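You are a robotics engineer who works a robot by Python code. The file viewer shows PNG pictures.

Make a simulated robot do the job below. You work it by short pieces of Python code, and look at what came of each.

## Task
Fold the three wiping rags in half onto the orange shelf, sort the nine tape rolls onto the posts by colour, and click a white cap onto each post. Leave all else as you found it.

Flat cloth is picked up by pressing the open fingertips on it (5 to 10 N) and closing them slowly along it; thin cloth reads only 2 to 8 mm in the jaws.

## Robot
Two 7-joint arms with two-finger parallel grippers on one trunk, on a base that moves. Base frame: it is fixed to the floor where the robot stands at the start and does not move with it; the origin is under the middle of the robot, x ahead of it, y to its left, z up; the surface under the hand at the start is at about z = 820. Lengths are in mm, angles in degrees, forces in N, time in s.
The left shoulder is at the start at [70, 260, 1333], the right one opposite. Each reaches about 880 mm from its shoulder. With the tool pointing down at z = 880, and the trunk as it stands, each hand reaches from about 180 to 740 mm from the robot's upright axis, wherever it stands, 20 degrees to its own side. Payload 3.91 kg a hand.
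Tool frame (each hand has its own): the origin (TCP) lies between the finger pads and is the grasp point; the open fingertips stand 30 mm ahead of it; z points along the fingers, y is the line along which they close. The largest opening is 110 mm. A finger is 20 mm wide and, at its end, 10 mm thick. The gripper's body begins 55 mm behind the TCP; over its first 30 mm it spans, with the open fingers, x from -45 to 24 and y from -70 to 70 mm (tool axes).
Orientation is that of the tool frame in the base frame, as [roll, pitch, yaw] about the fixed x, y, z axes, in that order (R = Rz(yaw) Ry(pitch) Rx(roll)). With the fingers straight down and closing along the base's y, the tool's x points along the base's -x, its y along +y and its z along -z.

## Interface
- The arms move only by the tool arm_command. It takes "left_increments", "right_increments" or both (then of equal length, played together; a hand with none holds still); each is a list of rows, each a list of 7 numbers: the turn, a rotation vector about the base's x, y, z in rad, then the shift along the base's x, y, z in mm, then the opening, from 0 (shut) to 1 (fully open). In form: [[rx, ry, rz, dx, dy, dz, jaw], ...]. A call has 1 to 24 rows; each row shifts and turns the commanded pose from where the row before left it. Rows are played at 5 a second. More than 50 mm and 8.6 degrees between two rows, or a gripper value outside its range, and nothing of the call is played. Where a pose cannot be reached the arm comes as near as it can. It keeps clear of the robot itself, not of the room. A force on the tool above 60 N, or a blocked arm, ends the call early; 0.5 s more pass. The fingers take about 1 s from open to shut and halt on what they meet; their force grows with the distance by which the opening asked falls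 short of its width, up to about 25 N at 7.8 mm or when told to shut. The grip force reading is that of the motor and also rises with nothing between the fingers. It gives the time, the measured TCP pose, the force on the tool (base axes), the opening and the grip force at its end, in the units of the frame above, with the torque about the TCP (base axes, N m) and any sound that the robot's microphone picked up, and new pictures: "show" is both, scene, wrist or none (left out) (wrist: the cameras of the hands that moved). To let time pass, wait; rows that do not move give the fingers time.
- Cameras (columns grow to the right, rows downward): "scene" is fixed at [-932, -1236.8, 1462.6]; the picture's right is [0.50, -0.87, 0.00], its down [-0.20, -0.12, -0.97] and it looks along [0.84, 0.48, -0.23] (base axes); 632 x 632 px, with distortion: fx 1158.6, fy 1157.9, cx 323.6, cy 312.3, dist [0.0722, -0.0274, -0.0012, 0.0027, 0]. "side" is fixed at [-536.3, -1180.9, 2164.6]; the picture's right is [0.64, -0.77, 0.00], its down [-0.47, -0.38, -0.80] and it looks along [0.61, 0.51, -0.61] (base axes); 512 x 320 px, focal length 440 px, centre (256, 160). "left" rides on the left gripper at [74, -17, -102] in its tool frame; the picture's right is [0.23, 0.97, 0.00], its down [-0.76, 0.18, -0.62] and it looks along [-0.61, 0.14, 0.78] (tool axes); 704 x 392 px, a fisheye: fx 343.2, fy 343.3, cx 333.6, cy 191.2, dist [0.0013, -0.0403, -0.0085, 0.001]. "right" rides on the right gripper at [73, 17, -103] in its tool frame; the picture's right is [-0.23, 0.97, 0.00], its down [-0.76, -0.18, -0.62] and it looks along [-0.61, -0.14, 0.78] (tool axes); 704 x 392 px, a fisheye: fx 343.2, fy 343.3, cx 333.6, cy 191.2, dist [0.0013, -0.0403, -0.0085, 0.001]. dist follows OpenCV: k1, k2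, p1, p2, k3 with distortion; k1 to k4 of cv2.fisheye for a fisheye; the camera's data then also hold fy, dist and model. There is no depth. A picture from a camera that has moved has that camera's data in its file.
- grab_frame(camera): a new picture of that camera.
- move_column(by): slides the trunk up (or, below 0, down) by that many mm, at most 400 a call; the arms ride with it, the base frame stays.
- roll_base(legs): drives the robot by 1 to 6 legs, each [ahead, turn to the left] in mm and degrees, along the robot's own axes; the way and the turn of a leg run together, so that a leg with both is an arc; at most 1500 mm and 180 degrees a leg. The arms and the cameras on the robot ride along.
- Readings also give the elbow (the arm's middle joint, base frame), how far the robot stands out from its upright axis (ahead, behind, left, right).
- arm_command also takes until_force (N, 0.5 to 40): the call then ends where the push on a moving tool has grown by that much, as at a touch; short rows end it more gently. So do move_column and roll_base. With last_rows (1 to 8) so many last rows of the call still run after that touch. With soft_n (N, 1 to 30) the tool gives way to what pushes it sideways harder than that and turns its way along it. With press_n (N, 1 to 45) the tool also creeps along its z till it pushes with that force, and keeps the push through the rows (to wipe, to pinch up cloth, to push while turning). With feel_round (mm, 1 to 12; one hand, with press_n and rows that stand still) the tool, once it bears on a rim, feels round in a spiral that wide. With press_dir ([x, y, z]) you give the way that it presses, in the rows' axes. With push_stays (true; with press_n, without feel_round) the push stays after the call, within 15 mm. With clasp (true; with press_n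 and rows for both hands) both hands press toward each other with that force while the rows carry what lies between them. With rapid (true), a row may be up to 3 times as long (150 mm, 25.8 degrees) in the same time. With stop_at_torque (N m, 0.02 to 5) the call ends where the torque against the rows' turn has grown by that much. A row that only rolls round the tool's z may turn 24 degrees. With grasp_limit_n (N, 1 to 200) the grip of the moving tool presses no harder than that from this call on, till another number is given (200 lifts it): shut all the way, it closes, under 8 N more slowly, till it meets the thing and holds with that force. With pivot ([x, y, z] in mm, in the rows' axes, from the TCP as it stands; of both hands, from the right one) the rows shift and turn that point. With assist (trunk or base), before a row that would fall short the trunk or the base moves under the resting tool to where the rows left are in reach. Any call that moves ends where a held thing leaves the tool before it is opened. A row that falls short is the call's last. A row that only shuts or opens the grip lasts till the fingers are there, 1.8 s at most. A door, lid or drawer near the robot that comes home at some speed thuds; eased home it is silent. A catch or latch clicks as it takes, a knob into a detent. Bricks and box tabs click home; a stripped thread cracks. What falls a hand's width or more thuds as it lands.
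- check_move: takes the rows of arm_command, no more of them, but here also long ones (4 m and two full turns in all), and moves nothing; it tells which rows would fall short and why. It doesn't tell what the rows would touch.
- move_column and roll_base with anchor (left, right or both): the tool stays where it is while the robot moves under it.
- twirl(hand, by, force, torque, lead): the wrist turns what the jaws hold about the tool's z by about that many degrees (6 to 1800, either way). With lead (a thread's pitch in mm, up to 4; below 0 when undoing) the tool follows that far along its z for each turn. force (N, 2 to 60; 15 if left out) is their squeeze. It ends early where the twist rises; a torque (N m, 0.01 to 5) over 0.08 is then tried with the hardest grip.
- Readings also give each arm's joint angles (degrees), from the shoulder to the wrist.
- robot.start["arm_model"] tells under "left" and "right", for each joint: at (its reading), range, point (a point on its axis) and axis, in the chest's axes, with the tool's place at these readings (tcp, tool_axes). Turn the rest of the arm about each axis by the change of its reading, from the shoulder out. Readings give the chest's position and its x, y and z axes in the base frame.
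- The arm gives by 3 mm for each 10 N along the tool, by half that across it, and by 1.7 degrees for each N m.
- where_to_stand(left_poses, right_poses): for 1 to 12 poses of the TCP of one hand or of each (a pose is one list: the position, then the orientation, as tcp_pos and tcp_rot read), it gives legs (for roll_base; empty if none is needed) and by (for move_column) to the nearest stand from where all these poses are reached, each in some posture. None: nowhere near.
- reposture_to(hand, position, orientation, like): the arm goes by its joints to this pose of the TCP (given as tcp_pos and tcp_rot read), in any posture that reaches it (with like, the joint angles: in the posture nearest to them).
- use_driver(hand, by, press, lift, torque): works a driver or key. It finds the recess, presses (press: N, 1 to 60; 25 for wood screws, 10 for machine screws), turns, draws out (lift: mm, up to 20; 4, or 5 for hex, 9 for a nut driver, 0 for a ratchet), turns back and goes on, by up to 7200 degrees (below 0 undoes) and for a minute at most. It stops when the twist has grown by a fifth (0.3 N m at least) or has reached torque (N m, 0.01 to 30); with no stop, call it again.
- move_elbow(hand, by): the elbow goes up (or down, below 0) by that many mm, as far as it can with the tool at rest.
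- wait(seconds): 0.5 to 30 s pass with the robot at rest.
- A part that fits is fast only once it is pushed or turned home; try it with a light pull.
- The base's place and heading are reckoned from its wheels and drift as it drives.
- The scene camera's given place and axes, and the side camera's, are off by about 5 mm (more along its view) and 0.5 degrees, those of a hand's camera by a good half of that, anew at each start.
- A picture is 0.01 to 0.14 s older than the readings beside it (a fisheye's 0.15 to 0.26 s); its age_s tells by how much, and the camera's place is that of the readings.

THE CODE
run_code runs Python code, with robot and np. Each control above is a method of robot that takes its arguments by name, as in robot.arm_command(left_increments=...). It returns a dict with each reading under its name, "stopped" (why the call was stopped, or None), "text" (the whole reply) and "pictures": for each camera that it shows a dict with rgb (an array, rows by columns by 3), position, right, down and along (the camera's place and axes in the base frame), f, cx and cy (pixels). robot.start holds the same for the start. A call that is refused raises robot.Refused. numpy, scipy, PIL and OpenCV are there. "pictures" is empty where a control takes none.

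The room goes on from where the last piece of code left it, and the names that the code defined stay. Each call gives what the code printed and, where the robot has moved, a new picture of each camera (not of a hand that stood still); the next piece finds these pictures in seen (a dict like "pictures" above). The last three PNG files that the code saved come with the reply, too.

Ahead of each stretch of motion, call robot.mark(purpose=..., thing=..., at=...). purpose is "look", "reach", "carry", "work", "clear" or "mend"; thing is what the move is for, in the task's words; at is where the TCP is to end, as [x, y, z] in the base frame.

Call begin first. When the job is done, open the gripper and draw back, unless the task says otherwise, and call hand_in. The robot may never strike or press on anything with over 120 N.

Request:
begin()

```text
The code runs in /workdir/runs/start0.
time_s: 0.0
left_tcp_pos: [313.4, 41.6, 1199.6]
left_tcp_rot: [-180.0, -0.1, 179.9]
left_ft_force: [0.0, 0.0, 0.0]
left_wrist_torque: [0.0, 0.0, 0.0]
left_width: 110.0
left_grip_force: 0.0
left_joint angles: [125.0, 4.6, -95.9, 134.3, -62.4, 22.5, -136.7]
left_elbow: [383.0, 260.0, 1548.0]
right_tcp_pos: [434.5, -299.2, 1200.5]
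right_tcp_rot: [179.9, 0.2, 179.9]
right_ft_force: [0.0, 0.0, 0.0]
right_wrist_torque: [0.0, 0.0, 0.0]
right_width: 110.0
right_grip_force: 0.0
right_joint angles: [-41.5, 141.3, 46.3, 125.7, -61.2, 23.7, 168.9]
right_elbow: [291.0, -479.0, 1551.0]
trunk travel left (down, up): [-843.0, 97.0]
robot x, y, heading: [-0.7, 1.1, -0.1]
stands out: [480.0, 280.0, 330.0, 560.0]
chest position: [0.2, -0.3, 1333.2]
chest axes: [[1.0, 0.0, -0.0002], [0.0, 1.0, 0.0001], [0.0002, -0.0001, 1.0]]
at 0 s; pictures: scene, right, left, side
```

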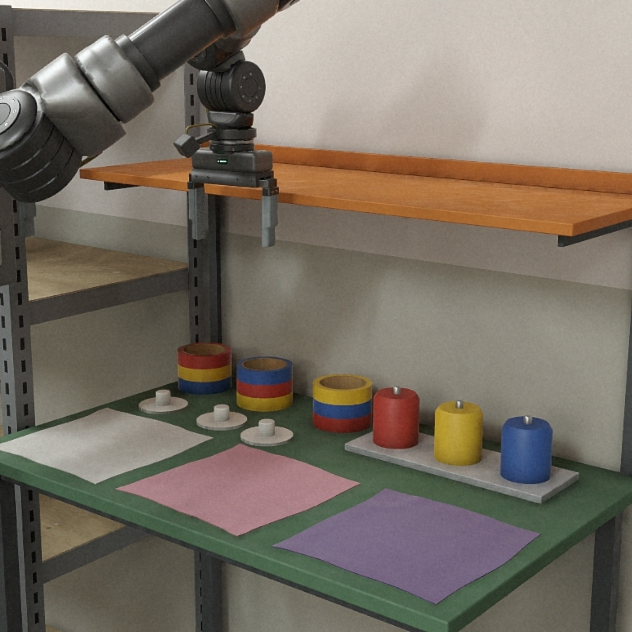

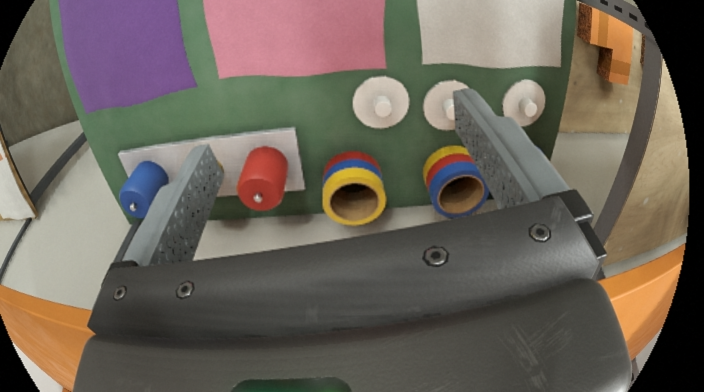

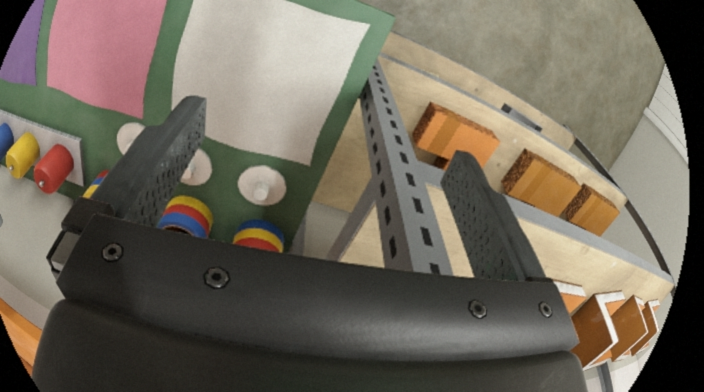

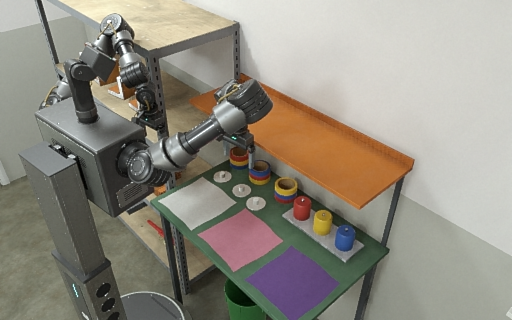

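```python
import cv2, json
from PIL import Image
print(robot.start.keys())
for k,v in robot.start['pictures'].items():
    print(k,{a:(b if a!='rgb' else b.shape) for a,b in v.items()})
print(robot.start['arm_model'])
def save(name,rgb,scale=2,box=None):
    im=Image.fromarray(rgb)
    if box: im=im.crop(box)
    im=im.resize((int(im.width*scale),int(im.height*scale)),Image.BICUBIC)
    im.save(name)
P0=robot.start['pictures']
save('a.png',P0['scene']['rgb'],2)
save('b.png',P0['side']['rgb'],3)
save('c.png',P0['right']['rgb'],2)
```

```text
dict_keys(['stopped', 'text', 'time_s', 'left_tcp_pos', 'left_tcp_rot', 'left_ft_force', 'left_wrist_torque', 'left_width', 'left_grip_force', 'left_joint angles', 'left_elbow', 'right_tcp_pos', 'right_tcp_rot', 'right_ft_force', 'right_wrist_torque', 'right_width', 'right_grip_force', 'right_joint angles', 'right_elbow', 'trunk travel left (down, up)', 'robot x, y, heading', 'stands out', 'chest position', 'chest axes', 'pictures', 'arm_model'])
scene {'position': array([ -932. , -1236.8,  1462.6]), 'right': array([ 0.4961, -0.8683,  0.    ]), 'down': array([-0.2021, -0.1154, -0.9725]), 'along': array([ 0.8444,  0.4825, -0.2327]), 'f': 1158.6, 'cx': 323.6, 'cy': 312.3, 'fy': 1157.9, 'dist': array([ 0.0722, -0.0274, -0.0012,  0.0027,  0.    ]), 'model': 'radial', 'age_s': 0.084, 'rgb': (632, 632, 3)}
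right {'position': array([ 360.7, -282.4, 1302.7]), 'right': array([0.2302, 0.9731, 0.0025]), 'down': array([ 0.7588, -0.1811,  0.6256]), 'along': array([ 0.6092, -0.1421, -0.7801]), 'f': 343.2, 'cx': 333.6, 'cy': 191.2, 'fy': 343.3, 'dist': array([ 0.0013, -0.0403, -0.0085,  0.001 ]), 'model': 'fisheye', 'age_s': 0.237, 'rgb': (392, 704, 3)}
left {'position': array([ 239.9,   23.9, 1301.6]), 'right': array([-2.241e-01,  9.746e-01, -6.000e-04]), 'down': array([0.7623, 0.1757, 0.6229]), 'along': array([ 0.6072,  0.1391, -0.7823]), 'f': 343.2, 'cx': 333.6, 'cy': 191.2, 'fy': 343.3, 'dist': array([ 0.0013, -0.0403, -0.0085,  0.001 ]), 'model': 'fisheye', 'age_s': 0.21, 'rgb': (392, 704, 3)}
side {'position': array([ -536.3, -1180.9,  2164.6]), 'right': array([ 0.635 , -0.7725,  0.    ]), 'down': array([-0.4682, -0.3849, -0.7954]), 'along': array([ 0.6144,  0.5051, -0.6061]), 'f': 439.6, 'cx': 256.0, 'cy': 160.0, 'age_s': 0.094, 'rgb': (320, 512, 3)}
{'left': {'at': [125.01, 4.59, -95.87, 134.29, -62.45, 22.53, -136.67], 'range': [[-66.0, 170.0], [-23.0, 147.0], [-147.0, 147.0], [2.0, 144.0], [-84.0, 84.0], [-115.0, 115.0], [-172.0, 172.0]], 'point': [[69.8, 188.0, 0.1], [69.8, 260.3, 0.0], [162.5, 269.4, 65.0], [382.5, 259.9, 215.3], [291.6, 62.5, 128.2], [313.1, 42.0, 56.6], [313.1, 42.0, 1.6]], 'axis': [[0.0, -1.0, 0.0001], [-0.5738, 0.0001, 0.819], [-0.8164, -0.0801, -0.572], [0.5641, 0.1018, -0.8194], [-0.6708, 0.6351, -0.3829], [0.6878, 0.7259, -0.0008], [0.0007, 0.0004, 1.0]], 'slides': [False, False, False, False, False, False, False], 'tcp': [313.0, 42.0, -133.4], 'tool_axes': [[-1.0, 0.0021, 0.0007], [0.0021, 1.0, -0.0004], [-0.0007, -0.0004, -1.0]]}, 'right': {'at': [-41.53, 141.34, 46.29, 125.68, -61.17, 23.73, 168.95], 'range': [[-66.0, 170.0], [-23.0, 147.0], [-147.0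, 147.0], [2.0, 144.0], [-84.0, 84.0], [-115.0, 115.0], [-172.0, 172.0]], 'point': [[69.8, -187.6, 0.1], [69.8, -260.0, 0.1], [128.6, -330.9, 66.5], [291.0, -478.8, 217.7], [402.7, -293.4, 128.4], [433.5, -299.3, 57.6], [433.7, -299.2, 2.6]], 'axis': [[0.0, -1.0, 0.0001], [-0.7487, 0.0001, 0.6629], [0.5177, -0.6246, 0.5848], [-0.2551, 0.5397, 0.8023], [0.8968, -0.1781, 0.405], [0.1936, 0.9811, 0.0026], [0.0032, 0.0021, -1.0]], 'slides': [False, False, False, False, False, False, False], 'tcp': [434.1, -298.9, -132.4], 'tool_axes': [[-1.0, 0.002, -0.0032], [0.002, 1.0, 0.0021], [0.0032, 0.0021, -1.0]]}}
at 0 s; pictures: a.png, b.png, c.png
```

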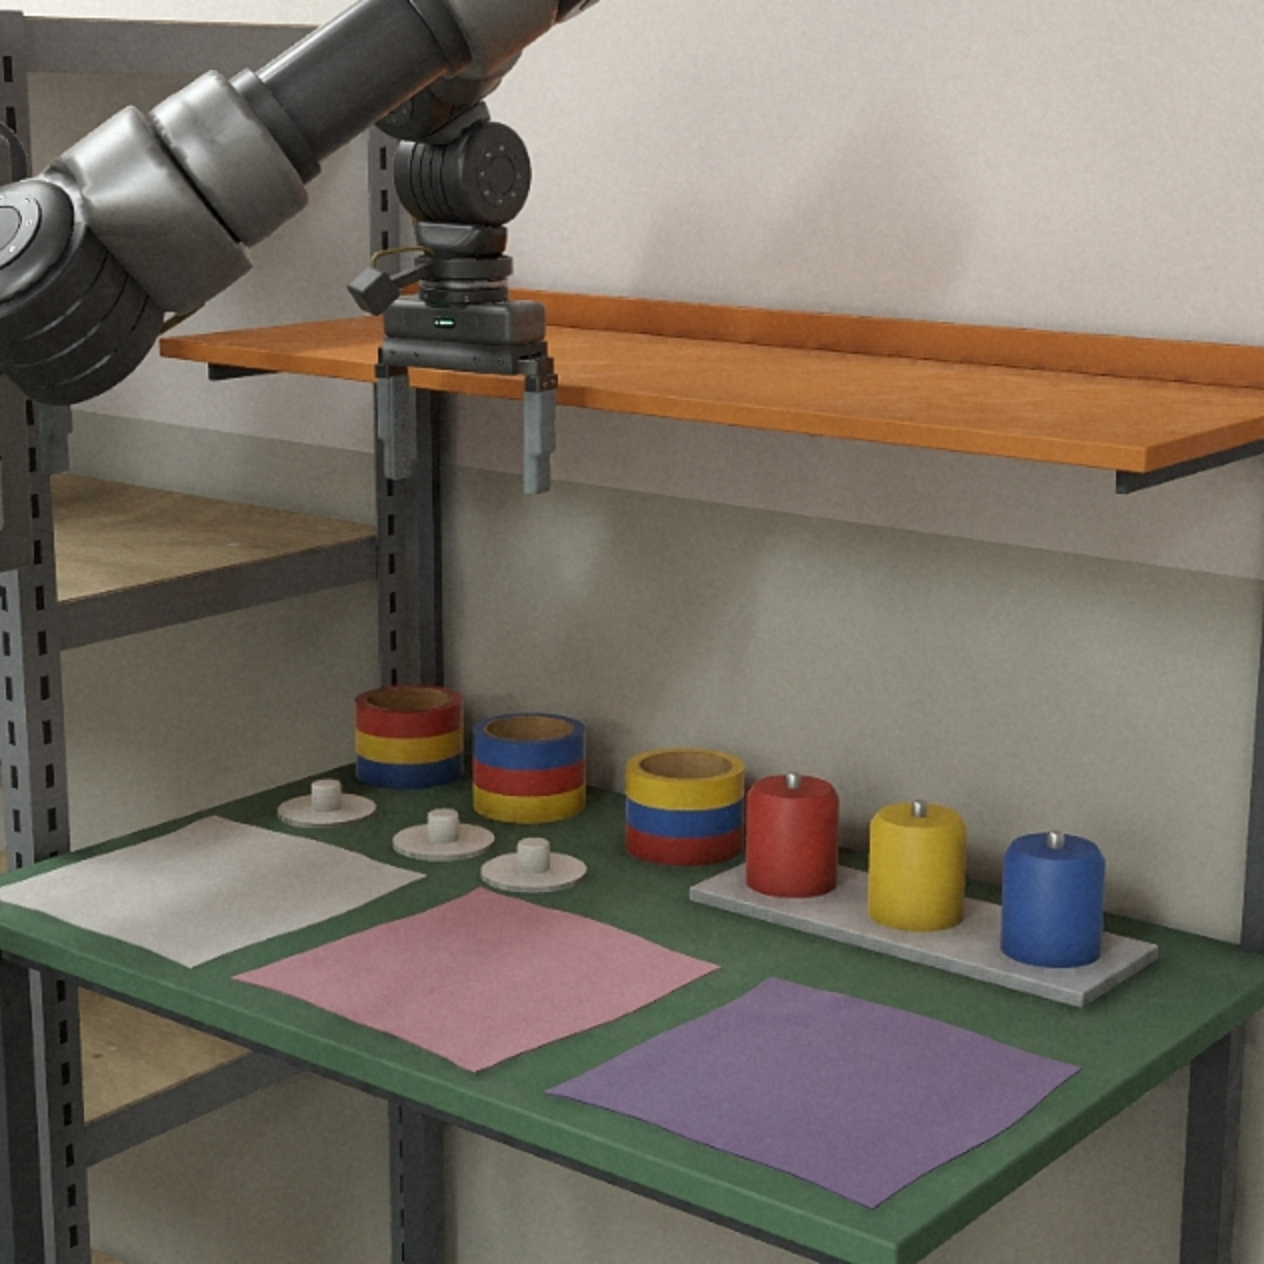

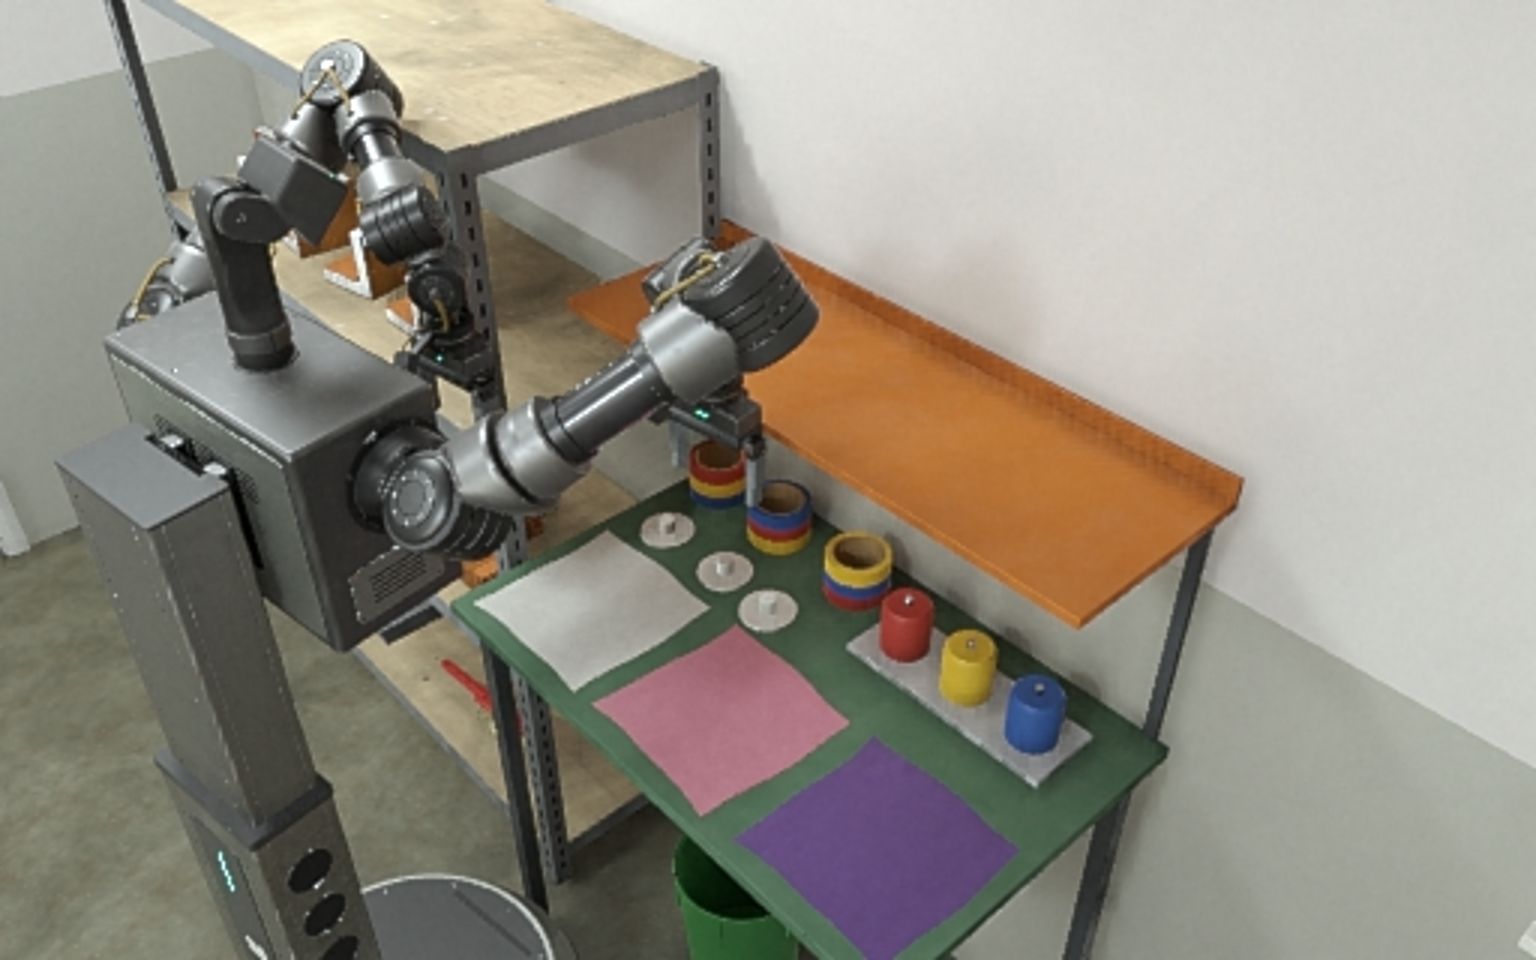

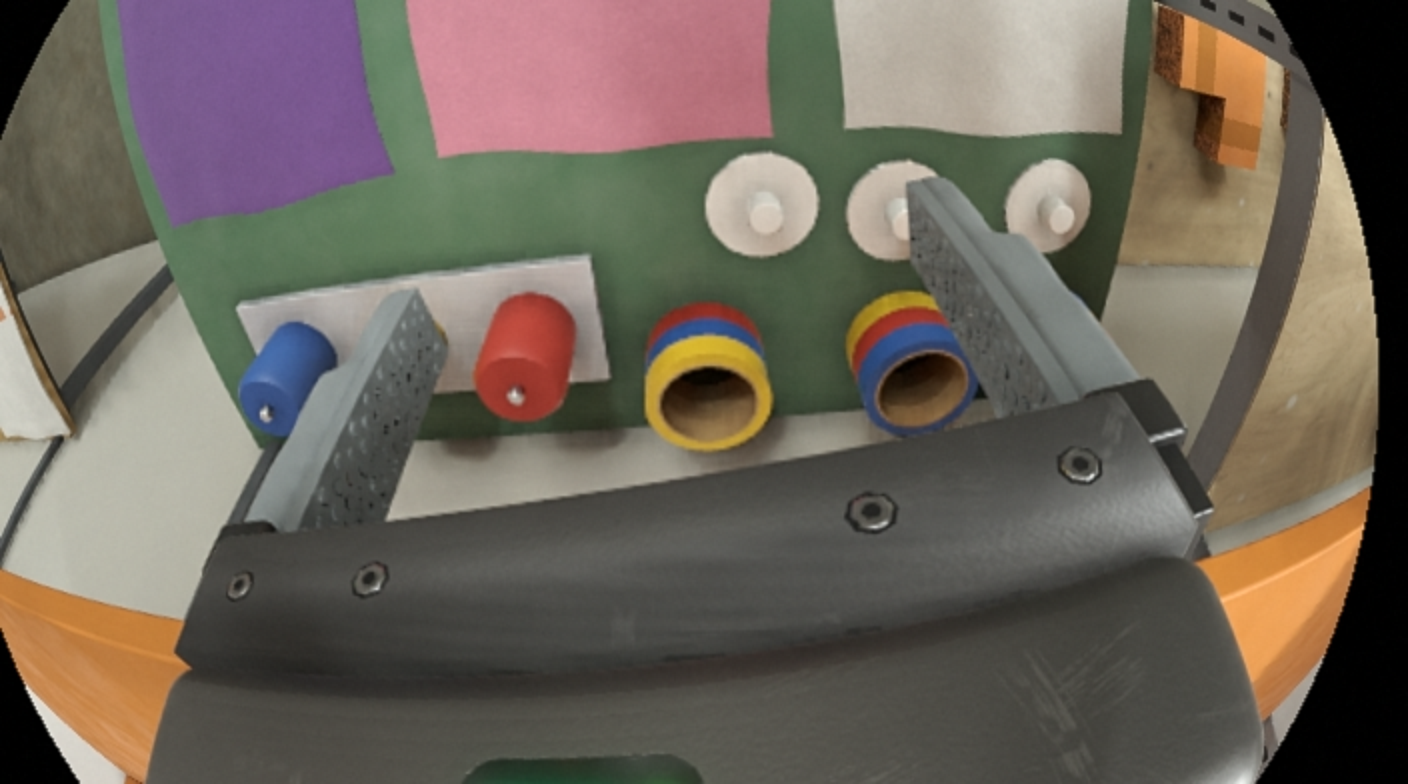

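```python
from scipy.spatial.transform import Rotation as Rot
from scipy.optimize import least_squares
np.set_printoptions(precision=1,suppress=True,linewidth=150)
def camR(c):
    R=np.array([c['right'],c['down'],c['along']],float)
    u,s,vt=np.linalg.svd(R); return u@vt
def proj(c,P):
    P=np.atleast_2d(np.array(P,float))
    q=(P-np.array(c['position']))@camR(c).T
    fx=c['f']; fy=c.get('fy',fx); m=c.get('model')
    if m=='fisheye':
        r=np.hypot(q[:,0],q[:,1]); th=np.arctan2(r,q[:,2]); k=c['dist']
        td=th*(1+k[0]*th**2+k[1]*th**4+k[2]*th**6+k[3]*th**8)
        x=q[:,0]/np.maximum(r,1e-9)*td; y=q[:,1]/np.maximum(r,1e-9)*td
    else:
        x=q[:,0]/q[:,2]; y=q[:,1]/q[:,2]
        if m=='radial':
            k1,k2,p1,p2,k3=c['dist']; r2=x*x+y*y; g=1+k1*r2+k2*r2**2+k3*r2**3
            x,y=x*g+2*p1*x*y+p2*(r2+2*x*x), y*g+p1*(r2+2*y*y)+2*p2*x*y
    return np.stack([fx*x+c['cx'],fy*y+c['cy']],1)
def ray(c,uv):
    uv=np.atleast_2d(np.array(uv,float))
    fx=c['f']; fy=c.get('fy',fx); m=c.get('model')
    x=(uv[:,0]-c['cx'])/fx; y=(uv[:,1]-c['cy'])/fy
    if m=='fisheye':
        td=np.hypot(x,y); th=td.copy(); k=c['dist']
        for i in range(30):
            f=th*(1+k[0]*th**2+k[1]*th**4+k[2]*th**6+k[3]*th**8)-td
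            df=1+3*k[0]*th**2+5*k[1]*th**4+7*k[2]*th**6+9*k[3]*th**8
            th-=f/df
        s=np.sin(th)/np.maximum(td,1e-9)
        q=np.stack([x*s,y*s,np.cos(th)],1)
    else:
        if m=='radial':
            k1,k2,p1,p2,k3=c['dist']; x0,y0=x.copy(),y.copy()
            for i in range(20):
                r2=x*x+y*y; g=1+k1*r2+k2*r2**2+k3*r2**3
                x,y=(x0-2*p1*x*y-p2*(r2+2*x*x))/g,(y0-p1*(r2+2*y*y)-2*p2*x*y)/g
        q=np.stack([x,y,np.ones_like(x)],1); q/=np.linalg.norm(q,axis=1)[:,None]
    return q@camR(c)
def onz(c,uv,z):
    d=ray(c,uv); p=np.array(c['position'],float)
    return p+d*((z-p[2])/d[:,2])[:,None]
def tri(obs):
    A=np.zeros((3,3)); b=np.zeros(3)
    for c,uv in obs:
        d=ray(c,uv)[0]; M=np.eye(3)-np.outer(d,d); A+=M; b+=M@np.array(c['position'])
    X=np.linalg.solve(A,b)
    return X,[ (proj(c,X)[0]-np.array(uv)).round(1).tolist() for c,uv in obs]
S,D,Rr,Ll=P0['scene'],P0['side'],P0['right'],P0['left']
def u(x,y,s): return ((x+0.5)/s-0.5,(y+0.5)/s-0.5)
pts={
'purple far-left':[(S,u(772,977,2)),(D,u(875,737,3)),(Rr,u(394,174,2))],
'purple far-right':[(S,u(1080,1069,2)),(D,u(1019,849,3)),(Rr,u(173,227,2))],
'purple near-left':[(S,u(546,1092,2)),(D,u(737,839,3))],
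'pink far-left':[(S,u(481,888,2)),(D,u(737,627,3)),(Rr,u(773,136,2))],
'pink far-right':[(S,u(720,967,2)),(D,u(849,722,3)),(Rr,u(439,157,2))],
'pink near-left':[(S,u(233,977,2)),(D,u(593,706,3))],
'pink near-right':[(S,u(476,1071,2)),(D,u(702,815,3))],
'white far-left':[(S,u(215,816,2)),(D,u(608,531,3)),(Rr,u(1121,133,2)),(Ll,(310,165))],
'white far-right':[(S,u(426,876,2)),(D,u(710,607,3)),(Rr,u(845,128,2))],
'white near-right':[(S,u(191,967,2)),(D,u(574,690,3))],
'shelf near-right top':[(S,u(1144,449,2)),(D,u(1081,617,3))],
'shelf near-left top':[(S,u(161,340,2)),(D,u(569,301,3))],
'red pin':[(S,u(794,775,2)),(D,u(909,598,3)),(Rr,u(515,397,2))],
'blue pin':[(S,u(1056,833,2)),(D,u(1040,686,3)),(Rr,u(265,414,2))],
'yellow pin':[(S,u(919,802,2)),(D,u(971,642,3))],
'cap1':[(S,u(533,843,2)),(D,u(768,597,3)),(Rr,u(766,218,2))],
'cap2':[(S,u(443,813,2)),(D,u(725,560,3))],
'cap3':[(S,u(326,784,2)),(D,u(668,519,3)),(Rr,u(1060,218,2)),(Ll,(261,194))],
'st1':[(S,u(685,764,2)),(D,u(858,551,3)),(Rr,u(709,402,2))],
'st2':[(S,u(529,727,2)),(D,u(780,498,3)),(Rr,u(921,388,2))],
'st3':[(S,u(409,698,2)),(D,u(718,456,3))],
}
for k,o in pts.items():
    print(k,*tri(o))
save('a.png',P0['left']['rgb'],2)
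```

```text
purple far-left [ 483.7 -529.8  820. ] [[-1.1, 1.0], [0.6, -0.6], [-0.5, -0.9]]
purple far-right [ 448.1 -774.6  819.4] [[-1.3, -0.0], [0.8, -0.2], [0.1, -1.0]]
purple near-left [ 232.8 -496.6  824.5] [[0.5, 0.1], [-0.2, -0.0]]
pink far-left [ 529.2 -245.2  820.7] [[-1.3, 2.0], [0.2, -1.1], [-2.0, -0.6]]
pink far-right [ 482.  -487.9  820.6] [[-1.2, 0.6], [0.7, -0.4], [-0.2, -1.0]]
pink near-left [ 272.5 -206.1  831.1] [[-0.4, -0.1], [0.1, 0.0]]
pink near-right [ 231.6 -441.8  827.5] [[-0.6, -0.1], [0.2, 0.1]]
white far-left [562.7  56.2 824.2] [[-0.9, 1.2], [0.0, -1.0], [-0.9, 0.0], [-0.6, -1.0]]
white far-right [ 532.4 -189.9  822.2] [[-1.0, 0.8], [0.3, -0.5], [-0.9, -0.5]]
white near-right [ 278.8 -161.9  827.7] [[-0.3, -0.1], [0.1, 0.0]]
shelf near-right top [ 428.4 -802.8 1238.4] [[-2.0, -0.2], [0.7, 0.3]]
shelf near-left top [ 540.2   67.9 1244.3] [[0.3, 0.1], [-0.1, -0.0]]
red pin [ 645.2 -465.7  920.1] [[-1.6, 0.9], [0.6, -0.5], [-0.8, -0.4]]
blue pin [ 612.8 -693.4  920. ] [[-1.8, 0.9], [0.6, -0.3], [-0.5, -0.1]]
yellow pin [ 616.2 -584.9  926.9] [[-1.3, -0.2], [0.5, 0.2]]
cap1 [ 582.1 -261.4  848. ] [[-1.3, 0.7], [0.3, -0.4], [-0.9, -0.2]]
cap2 [ 595.6 -164.8  855.6] [[-0.4, -0.1], [0.2, 0.0]]
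cap3 [624.8 -18.2 847.4] [[-1.0, 1.5], [-0.0, -0.8], [-0.3, 0.7], [-1.0, -1.0]]
st1 [ 708.1 -332.   892.2] [[-2.0, 1.0], [0.4, -0.3], [-1.1, 0.5]]
st2 [ 731.1 -162.2  895.1] [[-1.5, 0.8], [0.2, -0.5], [-1.5, 0.1]]
st3 [743.2 -24.6 902.1] [[-1.1, -0.2], [0.4, 0.1]]
at 0 s; pictures: a.png
```

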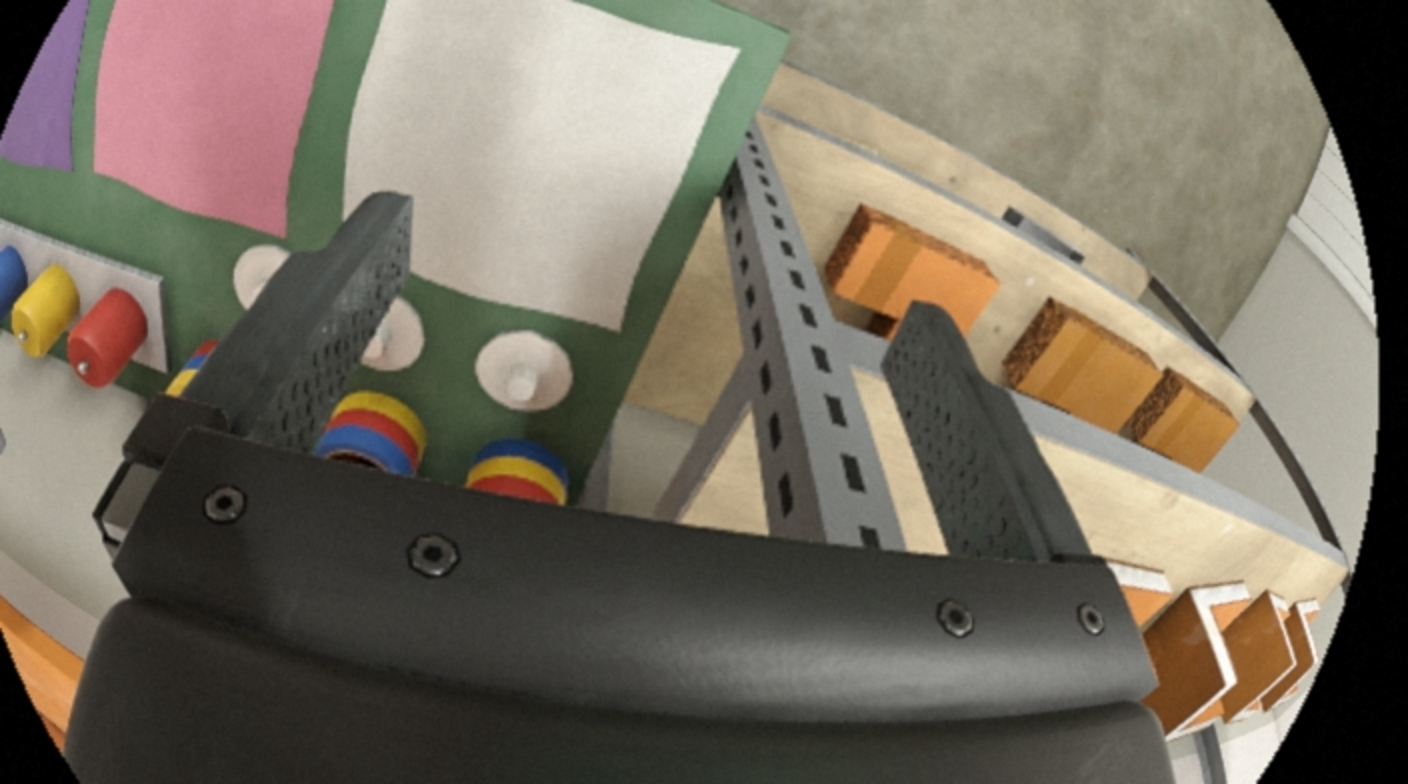

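```python
def grab(cam,n=1):
    acc=[];c=None
    for i in range(n):
        r=robot.grab_frame(camera=cam)
        c=r['pictures'][cam]; acc.append(c['rgb'].astype(np.float32))
    c=dict(c); c['rgb']=np.clip(np.mean(acc,0)+0.5,0,255).astype(np.uint8)
    return c
S0=grab('scene',6); D0=grab('side',6); R0=grab('right',4); L0=grab('left',4)
def crop(name,c,box,s,pts=None,grid=20):
    im=Image.fromarray(c['rgb']).crop(box); im=np.array(im.resize((int(im.width*s),int(im.height*s)),Image.BICUBIC))
    if grid:
        for x in range((box[0]//grid+1)*grid,box[2],grid):
            X=int((x-box[0]+0.5)*s-0.5); cv2.line(im,(X,0),(X,8),(0,255,255),1); cv2.putText(im,str(x),(X-12,20),cv2.FONT_HERSHEY_SIMPLEX,0.4,(0,255,255),1)
        for y in range((box[1]//grid+1)*grid,box[3],grid):
            Y=int((y-box[1]+0.5)*s-0.5); cv2.line(im,(0,Y),(8,Y),(0,255,255),1); cv2.putText(im,str(y),(10,Y+4),cv2.FONT_HERSHEY_SIMPLEX,0.4,(0,255,255),1)
    if pts is not None:
        for p in proj(c,pts):
            if np.all(np.abs(p)<1e4):
                cv2.circle(im,(int(round((p[0]-box[0]+0.5)*s-0.5)),int(round((p[1]-box[1]+0.5)*s-0.5))),1,(0,255,0),-1)
    Image.fromarray(im).save(name)
crop('a.png',S0,(130,330,390,460),6)
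crop('b.png',S0,(330,360,600,520),6)
crop('c.png',D0,(100,0,300,320),4)
```

```text
at 0 s; pictures: a.png, b.png, c.png
```

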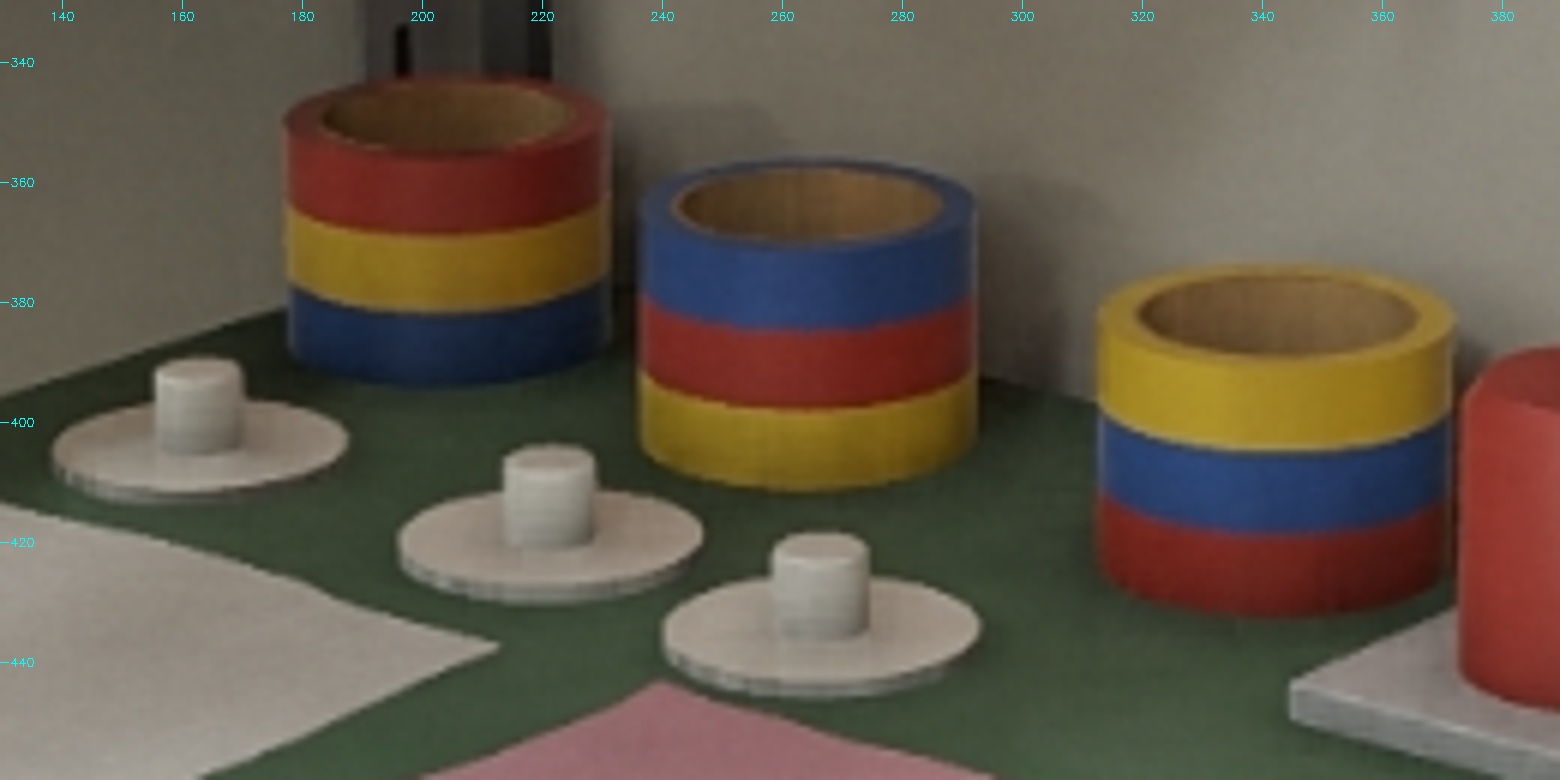

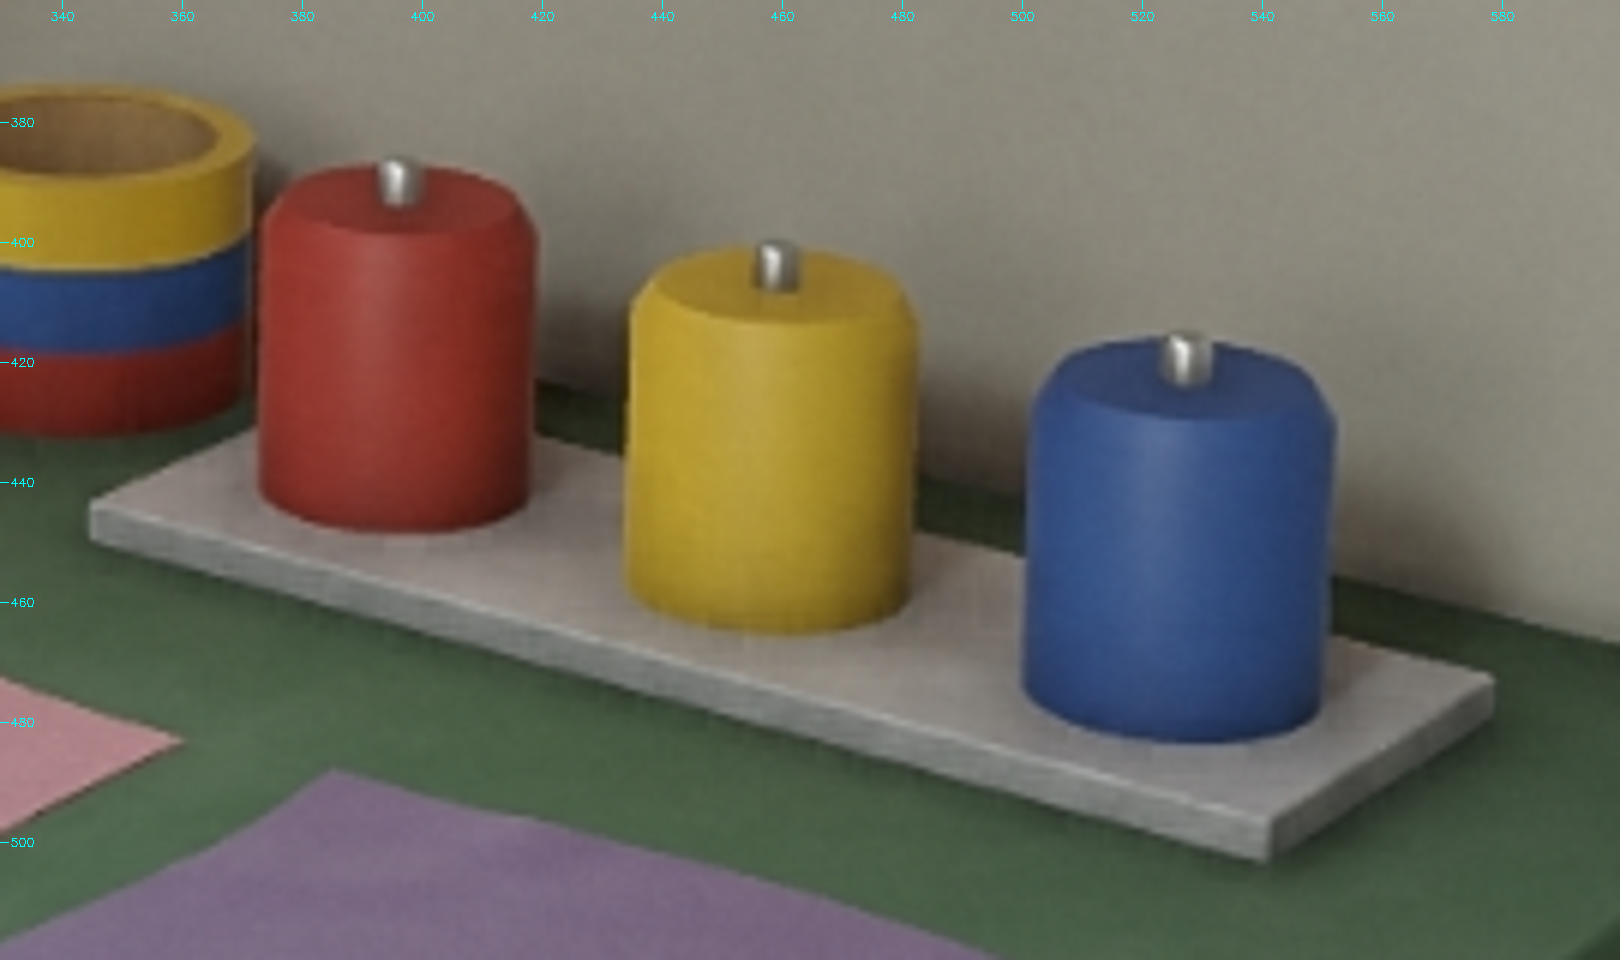

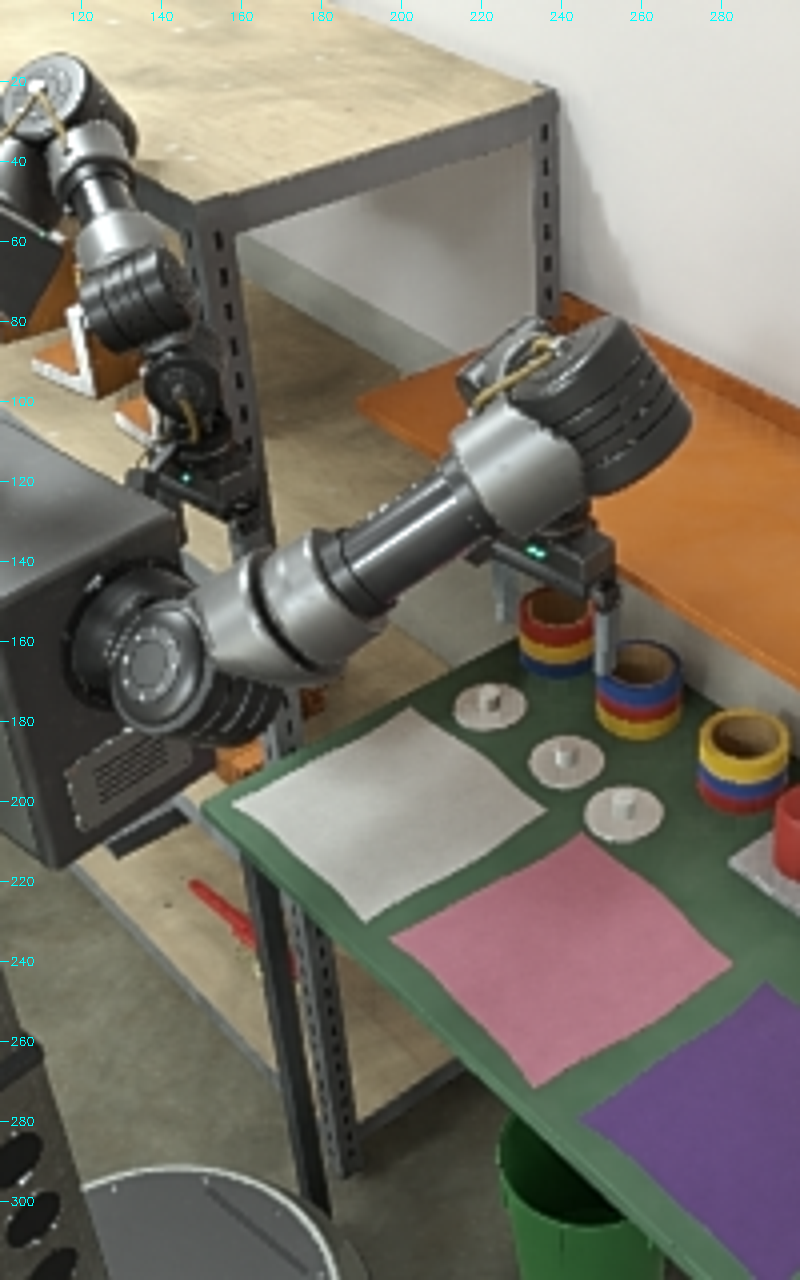

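```python
def adj(c,p):
    c2=dict(c); R=camR(c)@Rot.from_rotvec(p[3:6]).as_matrix().T
    c2['position']=np.array(c['position'])+p[:3]; c2['right'],c2['down'],c2['along']=R
    return c2
def ua(x,y,box,s): return (box[0]+(x+0.5)/s-0.5, box[1]+(y+0.5)/s-0.5)
bA=(130,330);bB=(330,360);bC=(100,0)
O={ # name: (z known or None, {cam:uv})
'pu_fl':(821,dict(S=u(772,977,2),D=u(875,737,3),R=u(394,174,2),L=u(73,171,2))),
'pu_fr':(821,dict(S=u(1080,1069,2),D=u(1019,849,3),R=u(173,227,2))),
'pu_nl':(821,dict(S=u(546,1092,2),D=u(737,839,3))),
'pi_fl':(821,dict(S=u(481,888,2),D=u(737,627,3),R=u(773,136,2),L=u(286,237,2))),
'pi_fr':(821,dict(S=u(720,967,2),D=u(849,722,3),R=u(439,157,2),L=u(96,171,2))),
'pi_nl':(821,dict(S=u(233,977,2),D=u(593,706,3))),
'pi_nr':(821,dict(S=u(476,1071,2),D=u(702,815,3))),
'wh_fl':(821,dict(S=u(215,816,2),D=u(608,531,3),R=u(1121,133,2),L=u(620,331,2))),
'wh_fr':(821,dict(S=u(426,876,2),D=u(710,607,3),R=u(845,128,2))),
'wh_nr':(821,dict(S=u(191,967,2),D=u(574,690,3))),
'wh_nl':(821,dict(D=u(474,602,3),L=u(740,49,2))),
'tab_nl':(820,dict(D=ua(202,803,bC,4),L=u(789,35,2))),
'sh_nr':(None,dict(S=u(1144,449,2),D=u(1081,617,3))),
'sh_nl':(None,dict(S=u(161,340,2),D=u(569,301,3))),
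'redpin':(None,dict(S=ua(401,163,bB,6),D=u(909,598,3),R=u(515,397,2),L=u(82,369,2))),
'bluepin':(None,dict(S=ua(1188,337,bB,6),D=u(1040,686,3),R=u(265,414,2))),
'yelpin':(None,dict(S=ua(777,245,bB,6),D=u(971,642,3),L=u(22,337,2))),
'cap1':(None,dict(S=ua(820,546,bA,6),D=u(768,597,3),R=u(766,218,2))),
'cap2':(None,dict(S=ua(549,457,bA,6),D=u(725,560,3))),
'cap3':(None,dict(S=ua(198,370,bA,6),D=u(668,519,3),R=u(1060,218,2),L=u(522,388,2))),
'st1':(None,dict(S=ua(1277,314,bA,6),D=u(858,551,3),R=u(709,402,2))),
'st2':(None,dict(S=ua(810,204,bA,6),D=u(780,498,3),R=u(921,388,2))),
'st3':(None,dict(S=ua(447,116,bA,6),D=u(718,456,3))),
'base_nl':(None,dict(S=ua(91,506,bB,6),D=u(847,645,3),R=u(589,260,2),L=u(160,281,2))),
'base_nr':(None,dict(S=ua(1268,820,bB,6),D=u(1035,779,3),R=u(238,307,2))),
'base_fr':(None,dict(S=ua(1494,679,bB,6),D=u(1091,735,3))),
}
cams0=dict(S=S0,D=D0,R=R0,L=L0); cn=list(cams0); names=list(O)
X0=np.array([tri([(cams0[k],v) for k,v in O[n][1].items()])[0] for n in names])
def res(x):
    cs={k:adj(cams0[k],x[6*i:6*i+6]) for i,k in enumerate(cn)}
    X=x[24:].reshape(-1,3); r=[]
    for i,k in enumerate(cn):
        f=1 if k in 'SD' else 0.6
        r+=list(x[6*i:6*i+3]/(4*f))+list(x[6*i+3:6*i+6]/np.radians(0.4*f))
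    for n,P in zip(names,X):
        z,o=O[n]
        if z: r.append((P[2]-z)/1.0)
        for k,v in o.items(): r+=list((proj(cs[k],P)[0]-v)/0.5)
    return np.array(r)
sol=least_squares(res,np.r_[np.zeros(24),X0.ravel()],loss='soft_l1',x_scale='jac')
CP={k:sol.x[6*i:6*i+6] for i,k in enumerate(cn)}
for k in cn: print(k,CP[k][:3],np.degrees(CP[k][3:]).round(2).tolist())
X=dict(zip(names,sol.x[24:].reshape(-1,3)))
Sc,Dc,Rc,Lc=[adj(cams0[k],CP[k]) for k in cn]
cs=dict(S=Sc,D=Dc,R=Rc,L=Lc)
for n in names: print(n,X[n],[ (k,(proj(cs[k],X[n])[0]-v).round(1).tolist()) for k,v in O[n][1].items()])
print('pu_nr',onz(Sc,u(875,1207,2),821))
print('tab_nr',onz(Sc,u(899,1245,2),820),'tab_fr',onz(Dc,u(1167,746,3),820))
```

```text
S [ 5.7  1.7 -1.5] [-0.23, -0.05, 0.18]
D [-2.3 -2.5  3.5] [0.03, -0.07, -0.05]
R [-0.8  0.   0.4] [-0.03, -0.07, -0.28]
L [ 0.3  0.2 -1.1] [-0.04, 0.02, 0.09]
pu_fl [ 483.5 -530.4  820.9] [('S', [0.0, -0.1]), ('D', [0.1, -0.1]), ('R', [-0.1, -0.2]), ('L', [0.1, 0.2])]
pu_fr [ 446.8 -775.2  820.9] [('S', [0.1, -0.3]), ('D', [0.1, 0.3]), ('R', [0.2, -0.3])]
pu_nl [ 236.8 -493.3  821. ] [('S', [0.1, 0.0]), ('D', [-0.6, -0.1])]
pi_fl [ 530.6 -244.8  821. ] [('S', [-0.3, 0.1]), ('D', [-0.1, -0.8]), ('R', [-0.8, 0.1]), ('L', [0.2, 0.1])]
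pi_fr [ 482.3 -488.6  820.7] [('S', [0.2, -0.3]), ('D', [0.3, 0.2]), ('R', [0.3, -0.3]), ('L', [-0.2, -0.1])]
pi_nl [ 284.1 -196.4  821.5] [('S', [-0.1, 0.3]), ('D', [0.3, -0.5])]
pi_nr [ 239.3 -437.3  821.4] [('S', [-0.1, 0.2]), ('D', [0.3, -0.3])]
wh_fl [565.8  58.2 821.2] [('S', [0.1, -0.1]), ('D', [-0.1, -0.3]), ('R', [-0.6, 0.1]), ('L', [0.4, -0.2])]
wh_fr [ 534.4 -189.2  820.5] [('S', [0.1, -0.3]), ('D', [0.0, 0.1]), ('R', [0.0, -0.1])]
wh_nr [ 286.  -155.7  820.9] [('S', [-0.0, -0.1]), ('D', [0.1, 0.1])]
wh_nl [315.5  91.8 821.1] [('D', [-0.1, 0.3]), ('L', [-0.0, 0.1])]
tab_nl [296.4 121.9 819.9] [('D', [-0.2, -0.2]), ('L', [-0.1, -0.0])]
sh_nr [ 434.8 -799.7 1235.9] [('S', [0.1, 0.0]), ('D', [-0.2, -0.0])]
sh_nl [ 554.3   84.5 1237. ] [('S', [0.2, 0.0]), ('D', [-0.6, -0.1])]
redpin [ 644.7 -465.9  921.6] [('S', [0.2, -0.3]), ('D', [-0.1, 0.0]), ('R', [0.1, 0.0]), ('L', [0.1, -0.5])]
bluepin [ 610.9 -693.5  922.1] [('S', [-0.1, 0.2]), ('D', [-0.3, 0.2]), ('R', [-0.1, 0.5])]
yelpin [ 627.1 -579.5  921.9] [('S', [-0.0, 0.2]), ('D', [0.0, -0.4]), ('L', [-0.2, 0.1])]
cap1 [ 583.1 -261.4  847.7] [('S', [0.0, -0.0]), ('D', [-0.0, 0.2]), ('R', [0.0, 0.0])]
cap2 [ 605.8 -156.4  849. ] [('S', [0.1, 0.0]), ('D', [-0.2, -0.1])]
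cap3 [626.4 -17.  846.1] [('S', [0.1, 0.4]), ('D', [-0.4, -0.1]), ('R', [0.6, 0.2]), ('L', [-0.4, -0.1])]
st1 [ 709.2 -332.4  891.2] [('S', [-0.3, 0.1]), ('D', [0.1, 0.4]), ('R', [-0.1, 0.3])]
st2 [ 735.9 -160.3  891.5] [('S', [0.0, -0.0]), ('D', [-0.0, 0.2]), ('R', [0.0, 0.0])]
st3 [759.4 -11.9 892.1] [('S', [-0.1, -0.0]), ('D', [0.2, 0.0])]
base_nl [ 594.5 -401.4  829.8] [('S', [0.1, 0.0]), ('D', [0.3, -0.2]), ('R', [-0.0, -0.5]), ('L', [-0.0, 0.3])]
base_nr [ 546.4 -740.3  830.7] [('S', [-0.4, 0.1]), ('D', [0.6, 0.8]), ('R', [-0.1, 0.4])]
base_fr [ 662.3 -757.1  830.2] [('S', [-0.1, -0.0]), ('D', [0.3, 0.1])]
pu_nr [[ 203.6 -738.7  821. ]]
tab_nr [[ 171.7 -767.7  820. ]] tab_fr [[ 718.2 -840.7  820. ]]
at 0 s; pictures: none, as the robot has not moved
```

```python
BY=-7.9; BO=np.array([234.,-323.,0])
def Rz(a): return Rot.from_euler('z',a,degrees=True).as_matrix()
def toB(P): return (np.array(P,float)-BO)@Rz(BY)
def frB(P): return np.array(P,float)@Rz(BY).T+BO
for n in names: print(n,toB(X[n]))
print('pu_nr',toB(onz(Sc,u(875,1207,2),821)))
foot=onz(Dc,ua(345,1175,bC,4),0); print('rack foot',foot,toB(foot))
print('bench leg',toB(onz(Dc,ua(320,1225,bC,4),0)))
for z in (1450,1480,1500,1520,1550):
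    print(z,toB(onz(Dc,[ua(205,203,bC,4),ua(557,92,bC,4),u(190,0,3)],z)))
# shelf back
print(toB(onz(Dc,[u(1226,497,3),u(1241,503,3),u(720,245,3)],1236.5)), toB(onz(Sc,[u(1263,385,2),u(560,326,2)],1236.5)))
print('shelf thick',[toB(onz(Sc,u(1144,472,2),z)) for z in (1220,1222,1224)])
print('bin',[toB(onz(Dc,[ua(500,1150,bC,4),ua(560,1218,bC,4),ua(660,1235,bC,4)],z)) for z in (250,300)])
def dia(c,uv1,uv2,P):
    d=ray(c,[uv1,uv2]); return np.arccos(d[0]@d[1])*np.linalg.norm(P-c['position'])
print('roll OD',dia(Sc,ua(1098,320,bA,6),ua(1456,320,bA,6),X['st1']),'ID',dia(Sc,ua(1139,314,bA,6),ua(1416,314,bA,6),X['st1']))
print('post',dia(Sc,ua(630,400,bB,6),ua(917,400,bB,6),X['yelpin']),'top',dia(Sc,ua(653,285,bB,6),ua(899,285,bB,6),X['yelpin']),'pin',dia(Sc,ua(753,265,bB,6),ua(800,265,bB,6),X['yelpin']))
print('cap',dia(Sc,ua(663,630,bA,6),ua(980,630,bA,6),X['cap1']),'knob',dia(Sc,ua(772,580,bA,6),ua(869,580,bA,6),X['cap1']))
print(robot.start['text'])
```

```text
pu_fl [ 275.6 -171.1  820.9]
pu_fr [ 272.9 -418.6  820.9]
pu_nl [  26.2 -168.3  821. ]
pi_fl [283.1 118.3 821. ]
pi_fr [ 268.7 -129.9  820.7]
pi_nl [ 32.2 132.3 821.5]
pi_nr [  21.  -112.5  821.4]
wh_fl [276.3 423.2 821.2]
wh_fr [279.1 173.8 820.5]
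wh_nr [ 28.5 172.9 820.9]
wh_nl [ 23.8 422.1 821.1]
tab_nl [  0.6 449.3 819.9]
sh_nr [ 264.4 -444.6 1235.9]
sh_nl [ 261.2  447.6 1237. ]
redpin [426.4 -85.1 921.6]
bluepin [ 424.2 -315.2  922.1]
yelpin [ 424.6 -200.   921.9]
cap1 [337.3 109.  847.7]
cap2 [345.4 216.1 849. ]
cap3 [346.6 357.  846.1]
st1 [472.   56.  891.2]
st2 [474.7 230.1 891.5]
st3 [477.6 380.3 892.1]
base_nl [367.8 -28.1 829.8]
base_nr [ 366.8 -370.4  830.7]
base_fr [ 483.9 -371.2  830.2]
pu_nr [[  27.  -415.9  821. ]]
rack foot [[415.5 127.    0. ]] [[118.  470.7   0. ]]
bench leg [[ 42.9 426.    0. ]]
1450 [[ 178.   556.9 1450. ]
 [ 643.2  553.7 1450. ]
 [ 191.5 1425.1 1450. ]]
1480 [[ 143.5  493.6 1480. ]
 [ 589.3  490.5 1480. ]
 [ 156.5 1325.5 1480. ]]
1500 [[ 120.5  451.4 1500. ]
 [ 553.3  448.4 1500. ]
 [ 133.1 1259.1 1500. ]]
1520 [[  97.5  409.2 1520. ]
 [ 517.4  406.3 1520. ]
 [ 109.8 1192.7 1520. ]]
1550 [[  63.1  345.9 1550. ]
 [ 463.5  343.1 1550. ]
 [  74.7 1093.2 1550. ]]
[[ 550.5 -436.6 1236.5]
 [ 553.2 -454.4 1236.5]
 [ 534.3  430.3 1236.5]] [[ 579.2 -383.  1236.5]
 [ 564.9  268.2 1236.5]]
shelf thick [array([[ 274.5, -440.5, 1220. ]]), array([[ 263.7, -445.7, 1222. ]]), array([[ 253. , -450.8, 1224. ]])]
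bin [array([[201. , 200.3, 250. ],
       [191.3,  69.7, 250. ],
       [266.9, -33.4, 250. ]]), array([[178.9, 170.1, 300. ],
       [169.4,  42.9, 300. ],
       [243.1, -57.6, 300. ]])]
roll OD 100.29924334097407 ID 77.61829107583009
post 71.39374326147016 top 61.28771059951639 pin 11.713353877845426
cap 85.82958068490618 knob 26.289071874394278
time_s: 0.0
left_tcp_pos: [313.4, 41.6, 1199.6]
left_tcp_rot: [-180.0, -0.1, 179.9]
left_ft_force: [0.0, 0.0, 0.0]
left_wrist_torque: [0.0, 0.0, 0.0]
left_width: 110.0
left_grip_force: 0.0
left_joint angles: [125.0, 4.6, -95.9, 134.3, -62.4, 22.5, -136.7]
left_elbow: [383.0, 260.0, 1548.0]
right_tcp_pos: [434.5, -299.2, 1200.5]
right_tcp_rot: [179.9, 0.2, 179.9]
right_ft_force: [0.0, 0.0, 0.0]
right_wrist_torque: [0.0, 0.0, 0.0]
right_width: 110.0
right_grip_force: 0.0
right_joint angles: [-41.5, 141.3, 46.3, 125.7, -61.2, 23.7, 168.9]
right_elbow: [291.0, -479.0, 1551.0]
trunk travel left (down, up): [-843.0, 97.0]
robot x, y, heading: [-0.7, 1.1, -0.1]
stands out: [480.0, 280.0, 330.0, 560.0]
chest position: [0.2, -0.3, 1333.2]
chest axes: [[1.0, 0.0, -0.0002], [0.0, 1.0, 0.0001], [0.0002, -0.0001, 1.0]]
at 0 s; pictures: none, as the robot has not moved
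```

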